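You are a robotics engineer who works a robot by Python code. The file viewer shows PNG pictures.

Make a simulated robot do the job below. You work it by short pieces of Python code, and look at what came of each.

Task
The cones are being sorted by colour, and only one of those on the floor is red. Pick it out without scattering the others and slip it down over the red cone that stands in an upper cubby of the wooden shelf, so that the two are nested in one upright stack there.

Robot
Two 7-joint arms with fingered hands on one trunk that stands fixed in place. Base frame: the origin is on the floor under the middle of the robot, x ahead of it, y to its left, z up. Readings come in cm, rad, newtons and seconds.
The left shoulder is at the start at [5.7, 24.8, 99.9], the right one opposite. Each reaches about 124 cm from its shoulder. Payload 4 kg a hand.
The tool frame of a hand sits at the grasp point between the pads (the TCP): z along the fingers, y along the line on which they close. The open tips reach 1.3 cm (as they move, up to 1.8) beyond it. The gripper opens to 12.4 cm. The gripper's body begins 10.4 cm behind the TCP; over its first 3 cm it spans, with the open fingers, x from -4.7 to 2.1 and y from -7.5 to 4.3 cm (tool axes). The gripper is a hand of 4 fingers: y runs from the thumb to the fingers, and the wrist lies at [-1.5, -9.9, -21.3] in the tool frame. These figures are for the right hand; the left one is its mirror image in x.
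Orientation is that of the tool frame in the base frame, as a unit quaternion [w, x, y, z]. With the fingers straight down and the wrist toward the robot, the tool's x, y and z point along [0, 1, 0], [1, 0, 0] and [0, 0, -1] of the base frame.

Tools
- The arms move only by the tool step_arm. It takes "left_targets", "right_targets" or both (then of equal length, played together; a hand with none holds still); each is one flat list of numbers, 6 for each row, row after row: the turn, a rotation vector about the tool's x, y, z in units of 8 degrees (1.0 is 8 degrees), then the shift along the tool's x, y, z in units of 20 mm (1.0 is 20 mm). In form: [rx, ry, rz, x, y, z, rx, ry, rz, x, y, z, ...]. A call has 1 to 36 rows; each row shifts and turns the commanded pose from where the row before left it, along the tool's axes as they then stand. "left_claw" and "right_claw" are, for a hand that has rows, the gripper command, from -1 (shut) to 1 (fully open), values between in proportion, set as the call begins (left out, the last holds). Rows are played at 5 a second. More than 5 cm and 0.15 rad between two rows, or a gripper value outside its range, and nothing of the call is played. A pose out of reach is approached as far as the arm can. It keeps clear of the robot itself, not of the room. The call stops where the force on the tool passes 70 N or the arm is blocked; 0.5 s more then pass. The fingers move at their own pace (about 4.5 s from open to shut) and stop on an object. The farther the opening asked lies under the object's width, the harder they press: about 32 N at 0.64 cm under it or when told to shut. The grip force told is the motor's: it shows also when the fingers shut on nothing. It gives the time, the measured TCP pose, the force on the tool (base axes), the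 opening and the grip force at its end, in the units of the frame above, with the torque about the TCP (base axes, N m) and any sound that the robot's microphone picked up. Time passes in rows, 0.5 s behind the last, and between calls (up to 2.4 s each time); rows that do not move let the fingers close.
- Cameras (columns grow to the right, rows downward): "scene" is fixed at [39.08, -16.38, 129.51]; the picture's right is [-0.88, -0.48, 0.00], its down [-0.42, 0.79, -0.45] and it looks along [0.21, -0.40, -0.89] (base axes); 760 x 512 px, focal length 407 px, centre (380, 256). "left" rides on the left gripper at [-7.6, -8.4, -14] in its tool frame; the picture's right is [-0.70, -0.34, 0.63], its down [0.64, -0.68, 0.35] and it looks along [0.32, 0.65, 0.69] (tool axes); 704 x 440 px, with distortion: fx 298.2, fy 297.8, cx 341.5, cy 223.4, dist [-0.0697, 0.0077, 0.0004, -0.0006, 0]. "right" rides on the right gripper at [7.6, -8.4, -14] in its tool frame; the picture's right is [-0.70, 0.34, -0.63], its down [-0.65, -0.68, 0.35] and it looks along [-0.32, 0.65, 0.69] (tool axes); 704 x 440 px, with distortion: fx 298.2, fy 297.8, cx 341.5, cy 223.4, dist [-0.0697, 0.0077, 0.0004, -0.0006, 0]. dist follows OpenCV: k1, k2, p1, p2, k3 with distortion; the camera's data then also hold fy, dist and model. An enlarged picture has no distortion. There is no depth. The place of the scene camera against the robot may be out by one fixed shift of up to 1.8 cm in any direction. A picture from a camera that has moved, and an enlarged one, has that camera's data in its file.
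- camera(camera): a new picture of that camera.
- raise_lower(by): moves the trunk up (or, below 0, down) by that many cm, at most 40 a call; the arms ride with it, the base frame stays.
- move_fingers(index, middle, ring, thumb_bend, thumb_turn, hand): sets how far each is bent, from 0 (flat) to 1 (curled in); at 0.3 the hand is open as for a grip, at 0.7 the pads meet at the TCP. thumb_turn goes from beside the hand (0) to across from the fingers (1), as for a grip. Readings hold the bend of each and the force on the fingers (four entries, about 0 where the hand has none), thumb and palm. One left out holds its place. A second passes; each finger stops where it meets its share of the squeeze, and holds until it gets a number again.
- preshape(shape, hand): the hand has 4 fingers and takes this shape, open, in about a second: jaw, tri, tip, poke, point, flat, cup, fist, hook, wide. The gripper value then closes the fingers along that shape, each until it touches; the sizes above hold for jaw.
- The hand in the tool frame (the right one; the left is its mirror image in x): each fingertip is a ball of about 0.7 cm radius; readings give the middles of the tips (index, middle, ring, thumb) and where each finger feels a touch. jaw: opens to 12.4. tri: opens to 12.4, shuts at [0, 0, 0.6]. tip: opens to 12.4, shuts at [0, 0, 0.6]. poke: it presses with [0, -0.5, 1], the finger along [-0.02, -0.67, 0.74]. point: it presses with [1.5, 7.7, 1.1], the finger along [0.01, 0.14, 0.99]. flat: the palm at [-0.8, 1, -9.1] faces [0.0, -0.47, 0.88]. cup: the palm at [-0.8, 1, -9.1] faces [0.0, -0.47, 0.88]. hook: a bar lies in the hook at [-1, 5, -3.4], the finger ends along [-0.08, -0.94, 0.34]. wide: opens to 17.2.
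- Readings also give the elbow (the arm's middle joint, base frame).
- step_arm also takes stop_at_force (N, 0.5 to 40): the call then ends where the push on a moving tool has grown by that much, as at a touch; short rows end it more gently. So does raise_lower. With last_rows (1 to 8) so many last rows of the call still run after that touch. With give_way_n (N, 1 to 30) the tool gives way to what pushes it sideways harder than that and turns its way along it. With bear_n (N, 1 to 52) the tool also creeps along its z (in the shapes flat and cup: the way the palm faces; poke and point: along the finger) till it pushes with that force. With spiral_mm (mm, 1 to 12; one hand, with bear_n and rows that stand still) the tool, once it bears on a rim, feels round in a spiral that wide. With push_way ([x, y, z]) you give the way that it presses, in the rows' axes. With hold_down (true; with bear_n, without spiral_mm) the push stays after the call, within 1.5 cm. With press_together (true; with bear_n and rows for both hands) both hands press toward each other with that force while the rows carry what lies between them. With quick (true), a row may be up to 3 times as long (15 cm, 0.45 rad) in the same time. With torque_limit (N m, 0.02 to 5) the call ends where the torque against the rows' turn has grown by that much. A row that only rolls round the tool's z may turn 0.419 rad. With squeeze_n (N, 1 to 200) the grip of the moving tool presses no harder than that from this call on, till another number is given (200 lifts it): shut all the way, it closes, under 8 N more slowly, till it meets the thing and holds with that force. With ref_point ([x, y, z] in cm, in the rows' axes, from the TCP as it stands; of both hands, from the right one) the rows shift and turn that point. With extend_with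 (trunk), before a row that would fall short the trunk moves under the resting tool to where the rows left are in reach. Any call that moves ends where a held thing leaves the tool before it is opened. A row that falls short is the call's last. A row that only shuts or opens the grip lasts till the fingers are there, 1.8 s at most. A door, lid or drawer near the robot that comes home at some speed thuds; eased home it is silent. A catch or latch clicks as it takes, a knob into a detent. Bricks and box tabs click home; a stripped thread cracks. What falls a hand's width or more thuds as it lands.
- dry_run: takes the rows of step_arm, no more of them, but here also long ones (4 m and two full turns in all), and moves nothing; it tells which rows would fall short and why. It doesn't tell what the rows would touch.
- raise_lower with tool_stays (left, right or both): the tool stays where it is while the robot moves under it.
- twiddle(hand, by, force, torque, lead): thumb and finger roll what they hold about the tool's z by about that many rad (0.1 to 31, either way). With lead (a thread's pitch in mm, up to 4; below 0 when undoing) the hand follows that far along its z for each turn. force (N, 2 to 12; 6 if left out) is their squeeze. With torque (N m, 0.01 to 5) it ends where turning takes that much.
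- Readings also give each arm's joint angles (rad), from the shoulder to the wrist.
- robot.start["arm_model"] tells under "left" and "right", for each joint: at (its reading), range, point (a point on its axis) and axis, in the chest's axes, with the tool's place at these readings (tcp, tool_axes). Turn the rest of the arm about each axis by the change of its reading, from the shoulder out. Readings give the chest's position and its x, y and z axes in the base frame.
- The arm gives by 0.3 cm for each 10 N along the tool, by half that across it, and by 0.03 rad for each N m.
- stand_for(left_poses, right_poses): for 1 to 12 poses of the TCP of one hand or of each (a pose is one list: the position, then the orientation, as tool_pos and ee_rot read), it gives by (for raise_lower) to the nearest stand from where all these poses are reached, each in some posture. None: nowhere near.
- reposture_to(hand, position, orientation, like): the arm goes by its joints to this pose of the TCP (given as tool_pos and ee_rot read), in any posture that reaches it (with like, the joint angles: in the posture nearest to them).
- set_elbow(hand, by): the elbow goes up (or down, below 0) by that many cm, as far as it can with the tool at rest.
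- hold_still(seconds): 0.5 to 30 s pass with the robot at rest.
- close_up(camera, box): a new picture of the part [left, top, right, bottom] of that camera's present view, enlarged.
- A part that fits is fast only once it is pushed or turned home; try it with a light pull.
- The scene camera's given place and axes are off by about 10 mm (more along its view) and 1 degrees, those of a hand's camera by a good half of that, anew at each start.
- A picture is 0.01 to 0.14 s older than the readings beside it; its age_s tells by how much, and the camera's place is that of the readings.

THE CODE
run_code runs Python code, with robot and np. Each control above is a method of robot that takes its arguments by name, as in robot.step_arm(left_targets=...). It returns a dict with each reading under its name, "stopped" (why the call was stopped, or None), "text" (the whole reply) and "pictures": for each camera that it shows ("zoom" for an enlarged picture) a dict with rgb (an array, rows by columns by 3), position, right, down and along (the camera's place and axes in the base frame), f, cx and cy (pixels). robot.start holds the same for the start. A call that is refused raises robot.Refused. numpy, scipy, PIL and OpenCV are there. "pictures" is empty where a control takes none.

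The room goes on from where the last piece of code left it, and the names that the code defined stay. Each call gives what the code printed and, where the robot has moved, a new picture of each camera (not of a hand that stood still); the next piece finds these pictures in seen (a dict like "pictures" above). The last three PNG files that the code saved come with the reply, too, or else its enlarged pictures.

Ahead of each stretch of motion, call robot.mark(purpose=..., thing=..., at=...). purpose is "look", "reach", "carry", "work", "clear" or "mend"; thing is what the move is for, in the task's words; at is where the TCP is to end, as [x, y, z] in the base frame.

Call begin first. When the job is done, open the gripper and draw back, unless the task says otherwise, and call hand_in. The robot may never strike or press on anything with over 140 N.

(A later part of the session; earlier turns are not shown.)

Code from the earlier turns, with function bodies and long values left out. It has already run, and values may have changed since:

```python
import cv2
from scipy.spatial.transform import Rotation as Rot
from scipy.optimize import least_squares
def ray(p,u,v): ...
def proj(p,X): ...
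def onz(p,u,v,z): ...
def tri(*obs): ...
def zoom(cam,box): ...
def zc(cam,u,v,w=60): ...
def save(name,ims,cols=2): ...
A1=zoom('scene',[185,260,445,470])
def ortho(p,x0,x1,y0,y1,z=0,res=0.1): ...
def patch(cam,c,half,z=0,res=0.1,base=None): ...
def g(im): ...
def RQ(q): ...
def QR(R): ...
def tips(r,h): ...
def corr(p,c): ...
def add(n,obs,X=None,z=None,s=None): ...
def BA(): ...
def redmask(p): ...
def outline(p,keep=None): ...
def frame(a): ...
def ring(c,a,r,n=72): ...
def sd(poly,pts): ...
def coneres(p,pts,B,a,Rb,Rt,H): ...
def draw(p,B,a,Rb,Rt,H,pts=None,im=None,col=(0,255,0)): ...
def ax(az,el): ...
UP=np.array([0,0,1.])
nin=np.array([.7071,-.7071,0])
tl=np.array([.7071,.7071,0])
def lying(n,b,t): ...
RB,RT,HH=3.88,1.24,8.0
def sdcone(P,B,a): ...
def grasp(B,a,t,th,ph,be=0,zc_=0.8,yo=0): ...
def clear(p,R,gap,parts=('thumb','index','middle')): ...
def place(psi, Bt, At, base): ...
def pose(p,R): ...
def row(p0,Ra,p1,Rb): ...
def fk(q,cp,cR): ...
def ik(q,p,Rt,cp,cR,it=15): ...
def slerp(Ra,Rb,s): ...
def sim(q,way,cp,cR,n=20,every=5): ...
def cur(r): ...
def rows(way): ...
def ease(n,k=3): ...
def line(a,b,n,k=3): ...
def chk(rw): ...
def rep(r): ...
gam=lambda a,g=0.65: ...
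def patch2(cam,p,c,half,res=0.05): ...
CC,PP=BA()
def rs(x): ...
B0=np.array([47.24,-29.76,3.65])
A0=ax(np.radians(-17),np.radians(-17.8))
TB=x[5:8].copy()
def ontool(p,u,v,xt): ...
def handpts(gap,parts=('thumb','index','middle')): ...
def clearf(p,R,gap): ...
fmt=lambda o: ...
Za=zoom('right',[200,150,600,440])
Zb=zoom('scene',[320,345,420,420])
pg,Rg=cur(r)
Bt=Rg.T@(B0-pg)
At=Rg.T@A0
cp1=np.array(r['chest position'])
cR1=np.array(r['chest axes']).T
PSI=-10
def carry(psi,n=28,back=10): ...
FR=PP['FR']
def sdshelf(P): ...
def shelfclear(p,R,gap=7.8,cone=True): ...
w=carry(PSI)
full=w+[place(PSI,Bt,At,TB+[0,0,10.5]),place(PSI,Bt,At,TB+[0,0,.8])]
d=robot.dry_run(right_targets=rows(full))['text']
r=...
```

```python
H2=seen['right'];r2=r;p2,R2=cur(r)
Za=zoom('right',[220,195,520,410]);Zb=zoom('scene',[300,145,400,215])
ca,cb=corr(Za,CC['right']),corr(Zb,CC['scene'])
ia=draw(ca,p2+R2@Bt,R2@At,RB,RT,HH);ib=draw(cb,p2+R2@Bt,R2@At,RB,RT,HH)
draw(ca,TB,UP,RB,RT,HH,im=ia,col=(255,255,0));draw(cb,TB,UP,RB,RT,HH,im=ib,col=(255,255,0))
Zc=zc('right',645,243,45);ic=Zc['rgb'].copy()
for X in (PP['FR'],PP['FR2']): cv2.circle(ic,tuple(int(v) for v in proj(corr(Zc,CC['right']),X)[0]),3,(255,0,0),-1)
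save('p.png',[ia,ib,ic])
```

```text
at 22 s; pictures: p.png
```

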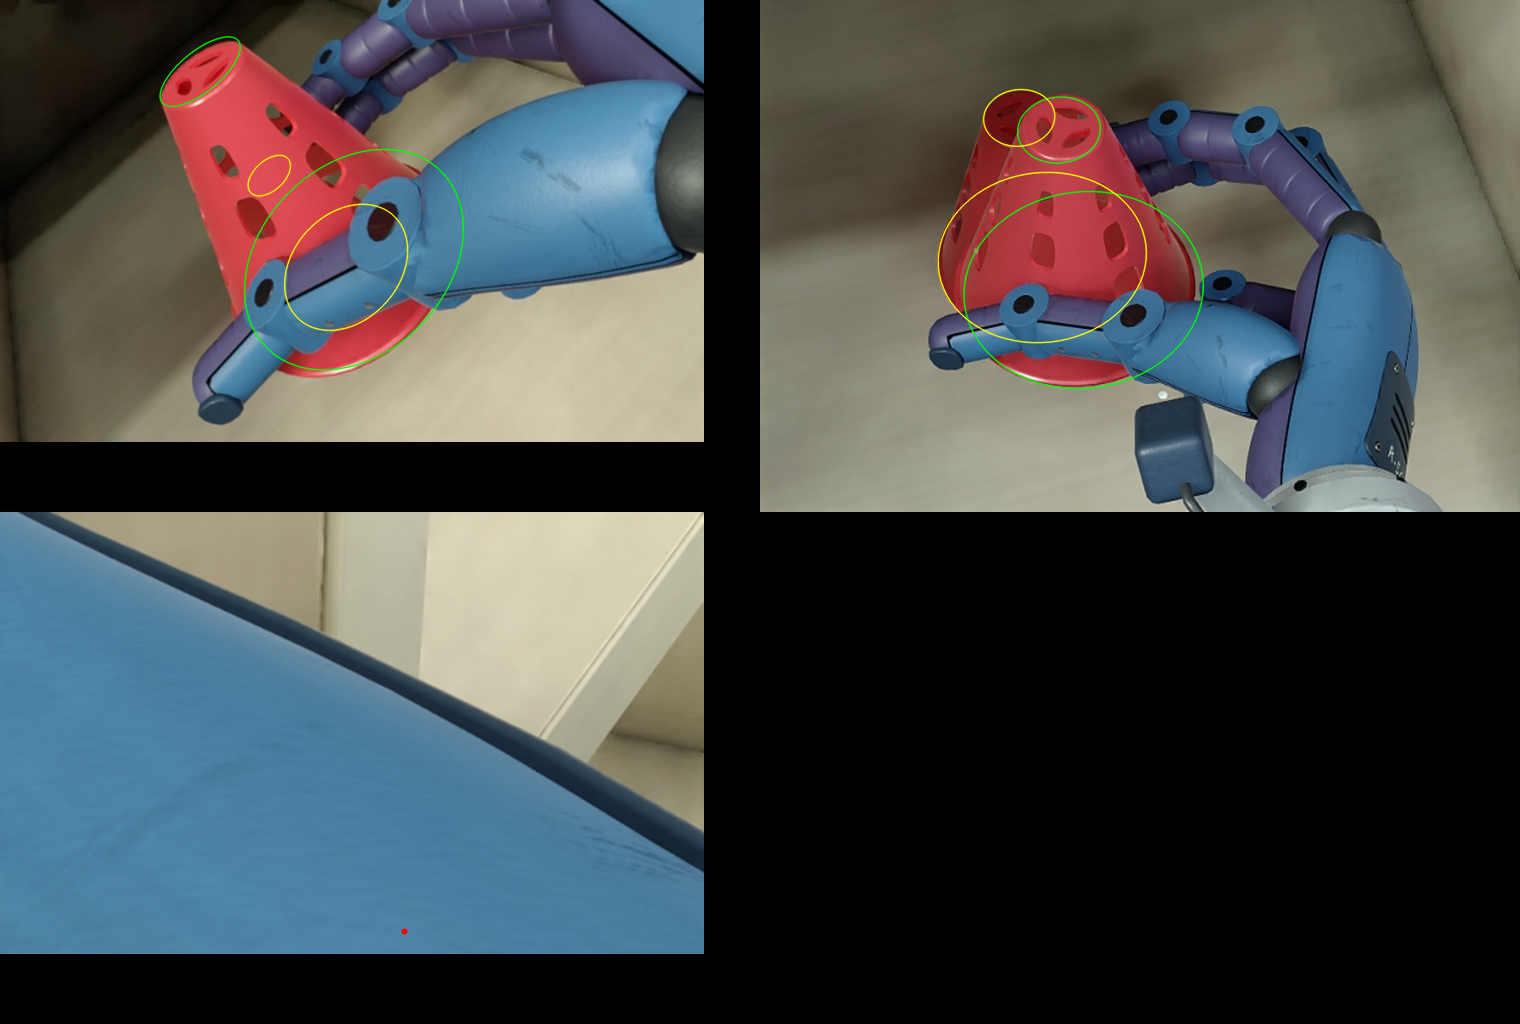

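```python
def redall(p):
    a=p['rgb'].astype(float)
    m=((a[...,0]>1.5*a[...,1])&(a[...,0]>1.4*a[...,2])&(a[...,0]>70)).astype(np.uint8)
    return cv2.morphologyEx(m,cv2.MORPH_OPEN,np.ones((3,3)))
def outline2(p):
    c=np.vstack([c for c in cv2.findContours(redall(p),cv2.RETR_EXTERNAL,cv2.CHAIN_APPROX_NONE)[0] if len(c)>60])
    h=cv2.convexHull(c)
    return np.array([q for q in c[:,0].astype(float) if cv2.pointPolygonTest(h,tuple(q),True)<3])[::4]
oa=outline2(ca);ob=np.array([[315,387],[240,363],[370,374],[436,285],[430,255],[275,381]],float)
def rs(v):
    a=UP+[v[3],v[4],0];a/=np.linalg.norm(a);B=v[:3]
    return np.r_[coneres(ca,oa,B,a,RB,RT,HH),3*coneres(cb,ob,B+v[5:8],a,RB,RT,HH),3*(proj(cb,B+v[5:8]+a*HH)[0]-[303,128]),3*(proj(ca,B+a*HH)[0]-[201,73]),v[5:8]*30]
sol=least_squares(rs,np.r_[p2+R2@Bt,0,0,0,0,0],loss='soft_l1');v=sol.x;print(v,np.std(sol.fun))
a=UP+[v[3],v[4],0];a/=np.linalg.norm(a)
Bt2=R2.T@(v[:3]-p2);At2=R2.T@a;print(Bt,Bt2,At,At2,np.degrees(np.arccos(At@At2)))
for hgt in (0.5,1.0,1.3): print(hgt,shelfclear(*place(PSI,Bt2,At2,TB+[0,0,hgt])))
if np.degrees(np.arccos(At@At2))<5 and np.linalg.norm(Bt-Bt2)<0.7:
    Bt,At=Bt2,At2
    tgt=place(PSI,Bt,At,TB+[0,0,9.7])
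    r=robot.step_arm(right_targets=rows(line(cur(r),tgt,8)));rep(r)
    p3,R3=cur(r);print(tgt[0],p3+R3@Bt,R3@At)
    Za=zoom('right',[220,195,560,440]);Zb=zoom('scene',[275,110,405,205])
    ca,cb=corr(Za,CC['right']),corr(Zb,CC['scene'])
    ia=draw(ca,p3+R3@Bt,R3@At,RB,RT,HH);ib=draw(cb,p3+R3@Bt,R3@At,RB,RT,HH)
    draw(ca,TB,UP,RB,RT,HH,im=ia,col=(255,255,0));draw(cb,TB,UP,RB,RT,HH,im=ib,col=(255,255,0))
    save('p.png',[ia,ib])
```

```text
[ 74.978 -63.221  50.778  -0.044  -0.017  -0.079  -0.17    0.02 ] 1.2517145211909708
[-2.247  0.     0.209] [-2.231 -0.231  0.565] [ 0.965  0.001 -0.264] [ 0.952  0.028 -0.305] 2.9416624557045554
0.5 (0.2, 0.4)
1.0 (0.7, 0.9)
1.3 (1.0, 1.2)
None {'tool_pos': [81.94, -70.88, 51.5], 'ee_rot': [0.058, 0.804, -0.061, 0.589], 'ft_force': [0.2, 1.1, 0.5], 'wrist_torque': [-0.04, -0.02, 0.0], 'finger_gap': 6.84, 'grip_force': 7.3, 'shape': 'tri', 'bend': [0.54, 0.51, 1.0, 0.43, 0.99], 'finger forces': [3.6, 2.8, 0.0, 0.0, 6.6, 0.0], 'fingertips': [[0.97, 3.06, 0.56], [-0.95, 3.59, 0.59], [-2.56, -0.61, -8.05], [-0.09, -5.09, 0.41]], 'touch': [[0.79, 2.66, 0.48], [-0.91, 3.05, 0.6], None, [0.23, -2.88, -1.36]], 'joint angles': [0.469, 0.745, 0.009, 1.74, -0.415, -1.033, 2.557], 'elbow': [15.18, -60.23, 50.03], "joints allow a turn about the tool's z of": [4.014, -2.967]} 24.5
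['time_s: 24.5', 'trunk travel left (down, up): [-6.8, 41.0]', 'chest position: [5.59, -0.34, 89.34]', 'chest axes: [[0.9194, 0.0016, -0.3933], [0.0, 1.0, 0.0039], [0.3933, -0.0036, 0.9194]]']
[ 81.838 -70.763  51.463] [ 81.842 -70.679  49.197] [-0.007 -0.005  1.   ]
at 24 s; pictures: scene, right, p.png
```

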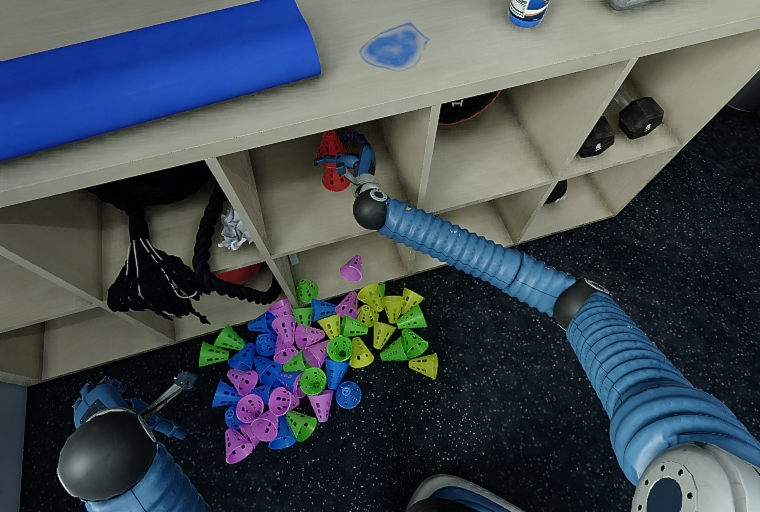

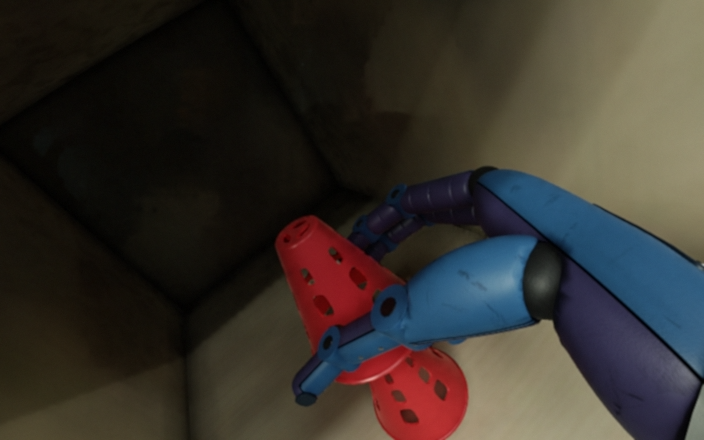

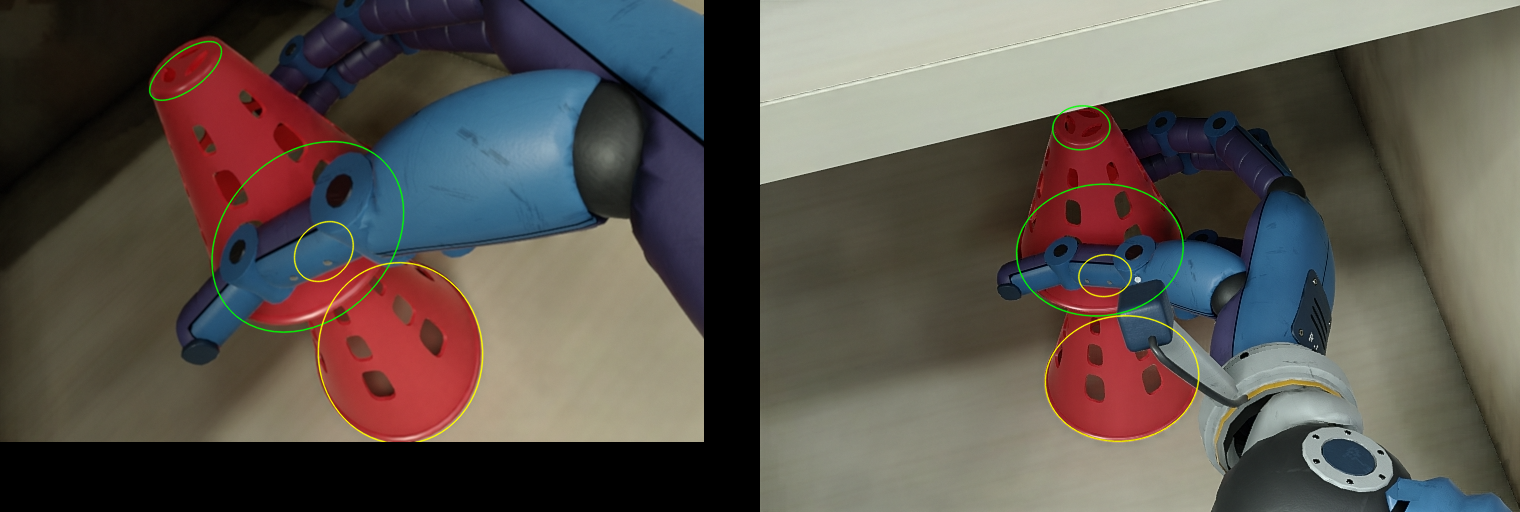

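```python
end=place(PSI,Bt,At,TB+[0,0,0.8])
r=robot.step_arm(right_targets=rows(line(cur(r),end,14)),stop_at_force=4);rep(r)
p3,R3=cur(r);print(end[0],p3+R3@Bt,R3@At,shelfclear(p3,R3))
def show():
    p3,R3=cur(r)
    Za=zoom('right',[220,195,560,440]);Zb=zoom('scene',[280,130,400,210])
    ca,cb=corr(Za,CC['right']),corr(Zb,CC['scene'])
    save('p.png',[gam(draw(ca,TB,UP,RB,RT,HH,col=(255,255,0)),.8),draw(cb,TB,UP,RB,RT,HH,col=(255,255,0))])
show()
```

```text
None {'tool_pos': [81.63, -70.6, 42.76], 'ee_rot': [0.061, 0.806, -0.06, 0.586], 'ft_force': [-0.8, 0.1, -0.2], 'wrist_torque': [-0.04, -0.02, 0.03], 'finger_gap': 6.92, 'grip_force': 7.0, 'shape': 'tri', 'bend': [0.54, 0.51, 1.0, 0.43, 0.99], 'finger forces': [3.6, 3.1, 0.0, 0.0, 6.8, 0.0], 'fingertips': [[0.97, 3.06, 0.56], [-0.78, 3.58, 0.51], [-2.56, -0.61, -8.05], [-0.09, -5.09, 0.41]], 'touch': [[0.85, 2.62, 0.46], [-0.99, 3.05, 0.53], None, [0.17, -2.93, -1.38]], 'joint angles': [0.447, 0.632, 0.021, 1.62, -0.565, -0.909, 2.615], 'elbow': [14.35, -55.6, 46.42], "joints allow a turn about the tool's z of": [3.84, -3.316]} 28.8
['time_s: 28.8', 'trunk travel left (down, up): [-6.8, 41.0]', 'chest position: [5.56, -0.32, 89.41]', 'chest axes: [[0.9199, 0.0015, -0.3922], [0.0, 1.0, 0.0037], [0.3922, -0.0034, 0.9199]]']
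[ 81.838 -70.763  42.563] [ 81.515 -70.411  40.457] [0.001 0.    1.   ] (0.7, 1.0)
at 29 s; pictures: scene, right, p.png
```

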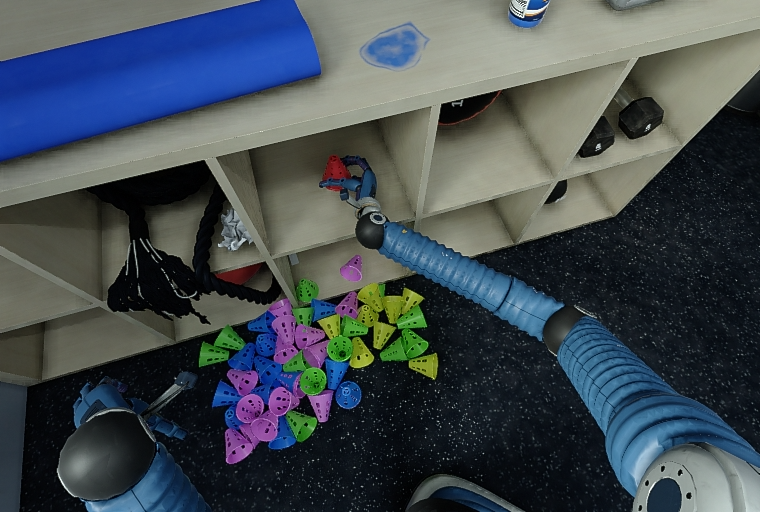

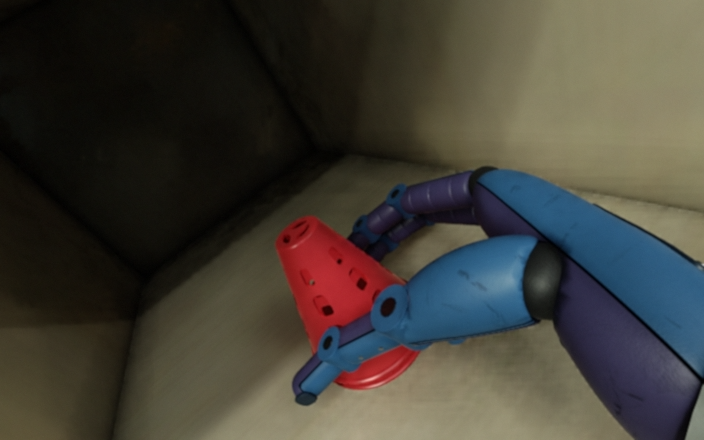

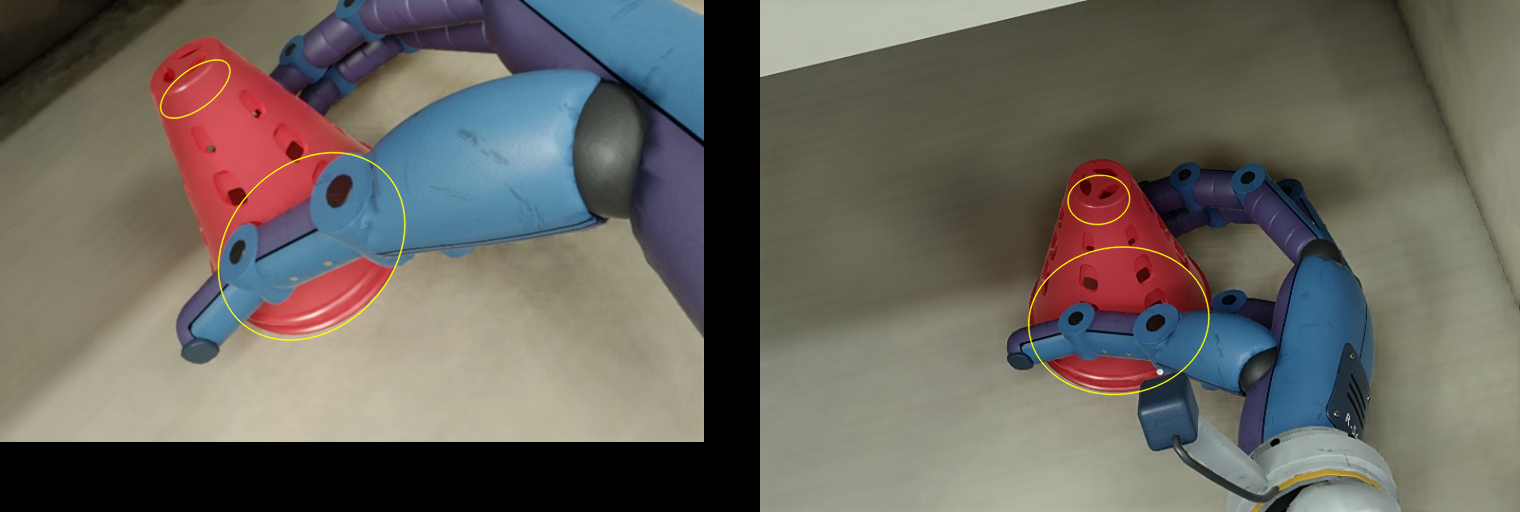

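```python
p3,R3=cur(r)
pe=p3-R3[:,2]*9-nin*20+[0,0,7]
robot.mark(purpose='clear',thing='red cone',at=[float(v) for v in pe])
r=robot.step_arm(right_targets=[0.]*6*2,right_claw=0.85);rep(r)
p3,R3=cur(r)
C=np.array([p3,p3-R3[:,2]*12+[0,0,2],pe])
way=[((1-s)**2*C[0]+2*s*(1-s)*C[1]+s*s*C[2],R3) for s in ease(15,4)]
cl=[round(float(min((sdcone(p+P@R.T,TB+[0,0,.5],UP)-r_).min() for P,r_ in handpts(r['right_finger_gap']).values())),1) for p,R in way];print(cl,chk(rows(way)))
d=robot.dry_run(right_targets=rows(way))['text'];print(d)
if r['right_finger_gap']>10.3 and min(cl)>0.3 and 'every row' in d:
    r=robot.step_arm(right_targets=rows(way));rep(r)
    u,v_=proj(corr(robot.camera(camera='right')['pictures']['right'],CC['right']),TB+[0,0,4])[0]
    Za=zc('right',u,v_,70);Zb=zoom('scene',[280,130,400,210]);A1b=zoom('scene',[185,260,445,470])
    save('p.png',[Za,Zb]);save('p2.png',[A1,A1b])
```

```text
None {'tool_pos': [81.73, -70.8, 42.63], 'ee_rot': [0.061, 0.806, -0.06, 0.586], 'ft_force': [0.1, -0.9, -0.4], 'mean force': [-0.02, 0.04, -0.13], 'wrist_torque': [-0.01, 0.01, -0.02], 'finger_gap': 10.9, 'grip_force': 0.0, 'shape': 'tri', 'bend': [0.33, 0.33, 0.95, 0.02, 0.98], 'finger forces': [0.0, 0.0, 0.0, 0.0, 0.0, 0.0], 'fingertips': [[0.77, 6.33, 0.47], [-0.79, 6.34, 0.41], [-2.43, -1.03, -6.71], [0.01, -6.68, 0.21]], 'joint angles': [0.449, 0.632, 0.021, 1.618, -0.565, -0.909, 2.615], 'elbow': [14.35, -55.6, 46.42], "joints allow a turn about the tool's z of": [3.84, -3.316]} 30.9
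['time_s: 30.9', 'trunk travel left (down, up): [-6.8, 41.0]', 'chest position: [5.56, -0.32, 89.41]', 'chest axes: [[0.9199, 0.0015, -0.3921], [0.0, 1.0, 0.0037], [0.3921, -0.0034, 0.9199]]']
[1.0, 1.4, 2.2, 3.0, 3.9, 5.1, 6.7, 8.5, 10.5, 12.7, 15.0, 17.5, 19.9, 21.7, 22.9, 23.4] (15, np.float64(0.0), np.float64(2.89))
every row is in reach
right fingertips at the last pose, as now bent (base frame): [[58.7, -61.4, 53.3], [58.1, -61.3, 51.9], [52.2, -52.8, 52.3], [60.4, -48.4, 52.2]]
None {'tool_pos': [59.16, -55.1, 52.46], 'ee_rot': [0.062, 0.806, -0.059, 0.585], 'ft_force': [-1.5, -0.1, -0.2], 'wrist_torque': [0.0, 0.05, -0.01], 'finger_gap': 11.17, 'grip_force': 0.0, 'shape': 'tri', 'bend': [0.33, 0.33, 0.95, 0.33, 0.98], 'finger forces': [0.1, 0.0, 0.0, 0.0, 0.1, 0.0], 'fingertips': [[0.77, 6.33, 0.47], [-0.79, 6.34, 0.41], [-2.43, -1.03, -6.71], [0.03, -6.53, 0.3]], 'joint angles': [-0.012, 0.569, 0.141, 2.325, -0.609, -1.243, 2.52], 'elbow': [-5.24, -53.31, 46.6], "joints allow a turn about the tool's z of": [2.094, -3.316]} 34.2
['time_s: 34.2', 'trunk travel left (down, up): [-6.8, 41.0]', 'chest position: [5.41, -0.29, 89.32]', 'chest axes: [[0.92, 0.0012, -0.3919], [0.0, 1.0, 0.0031], [0.3919, -0.0028, 0.92]]']
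at 34 s; pictures: scene, right, p.png, p2.png
```

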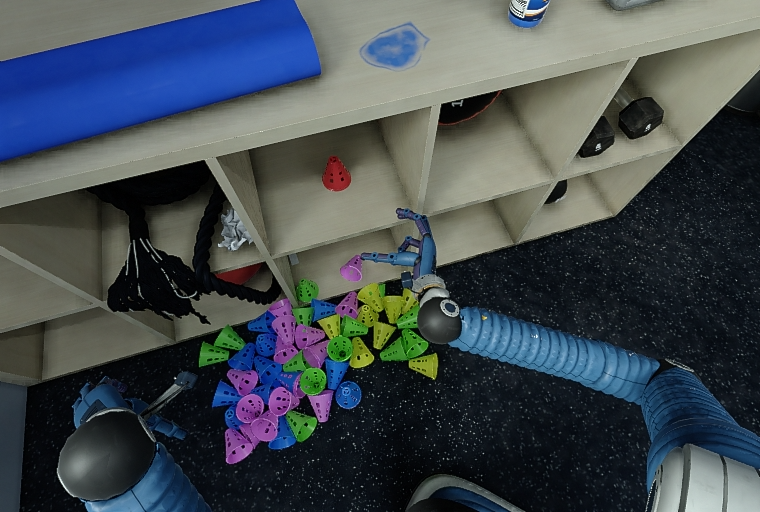

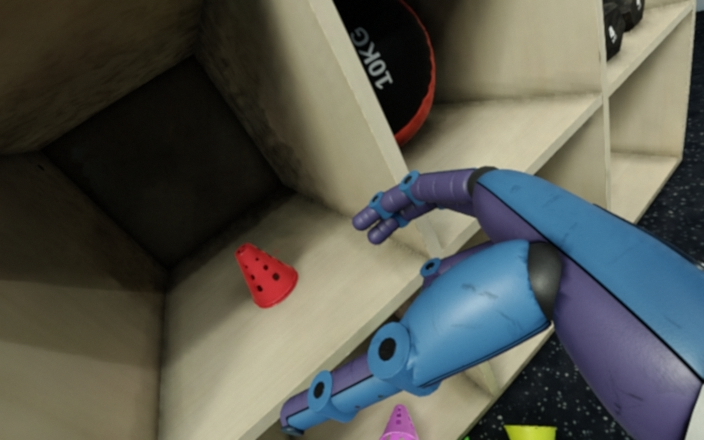

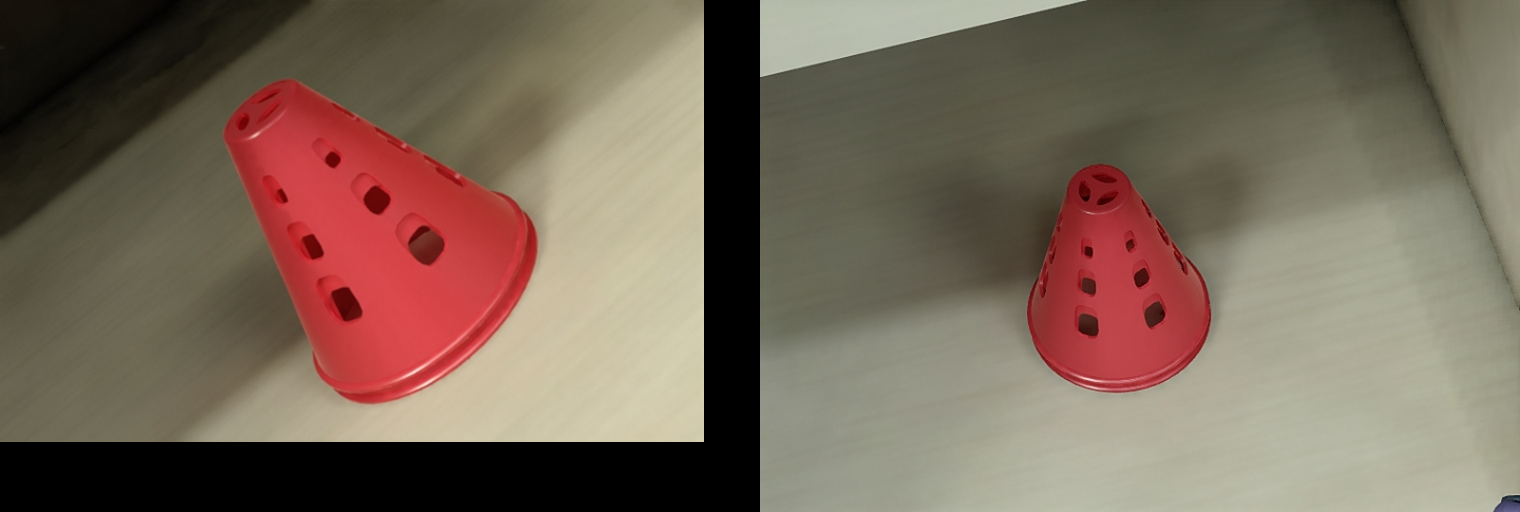

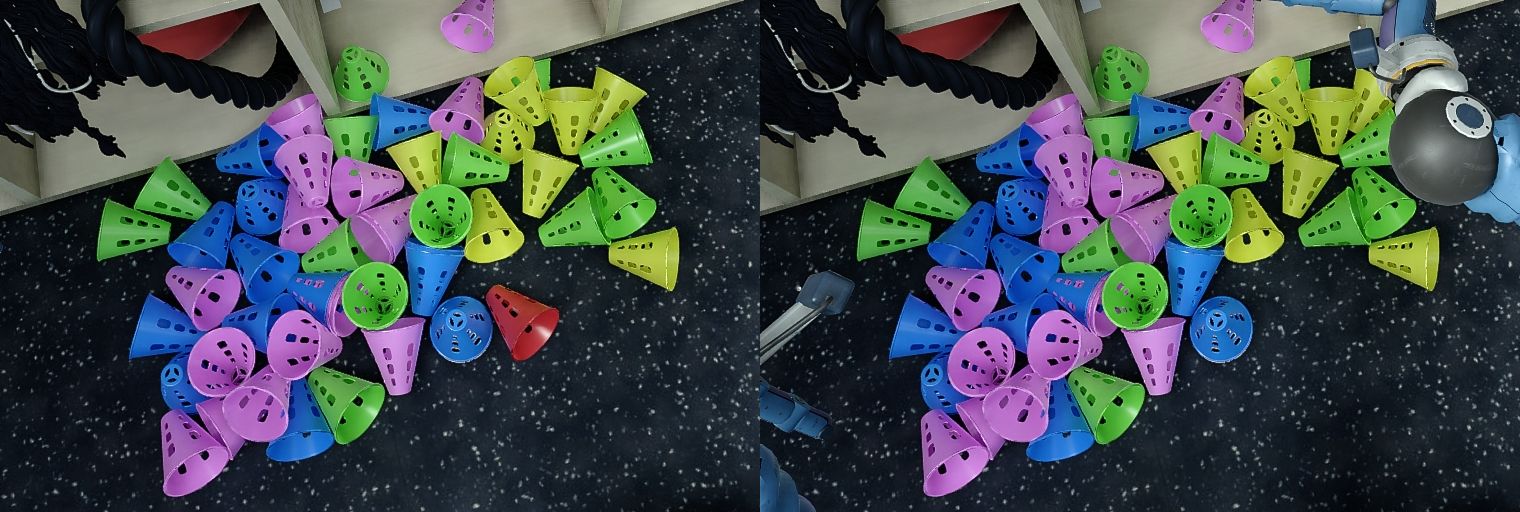

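Request:
hand_in()

```text
Handed in.
```

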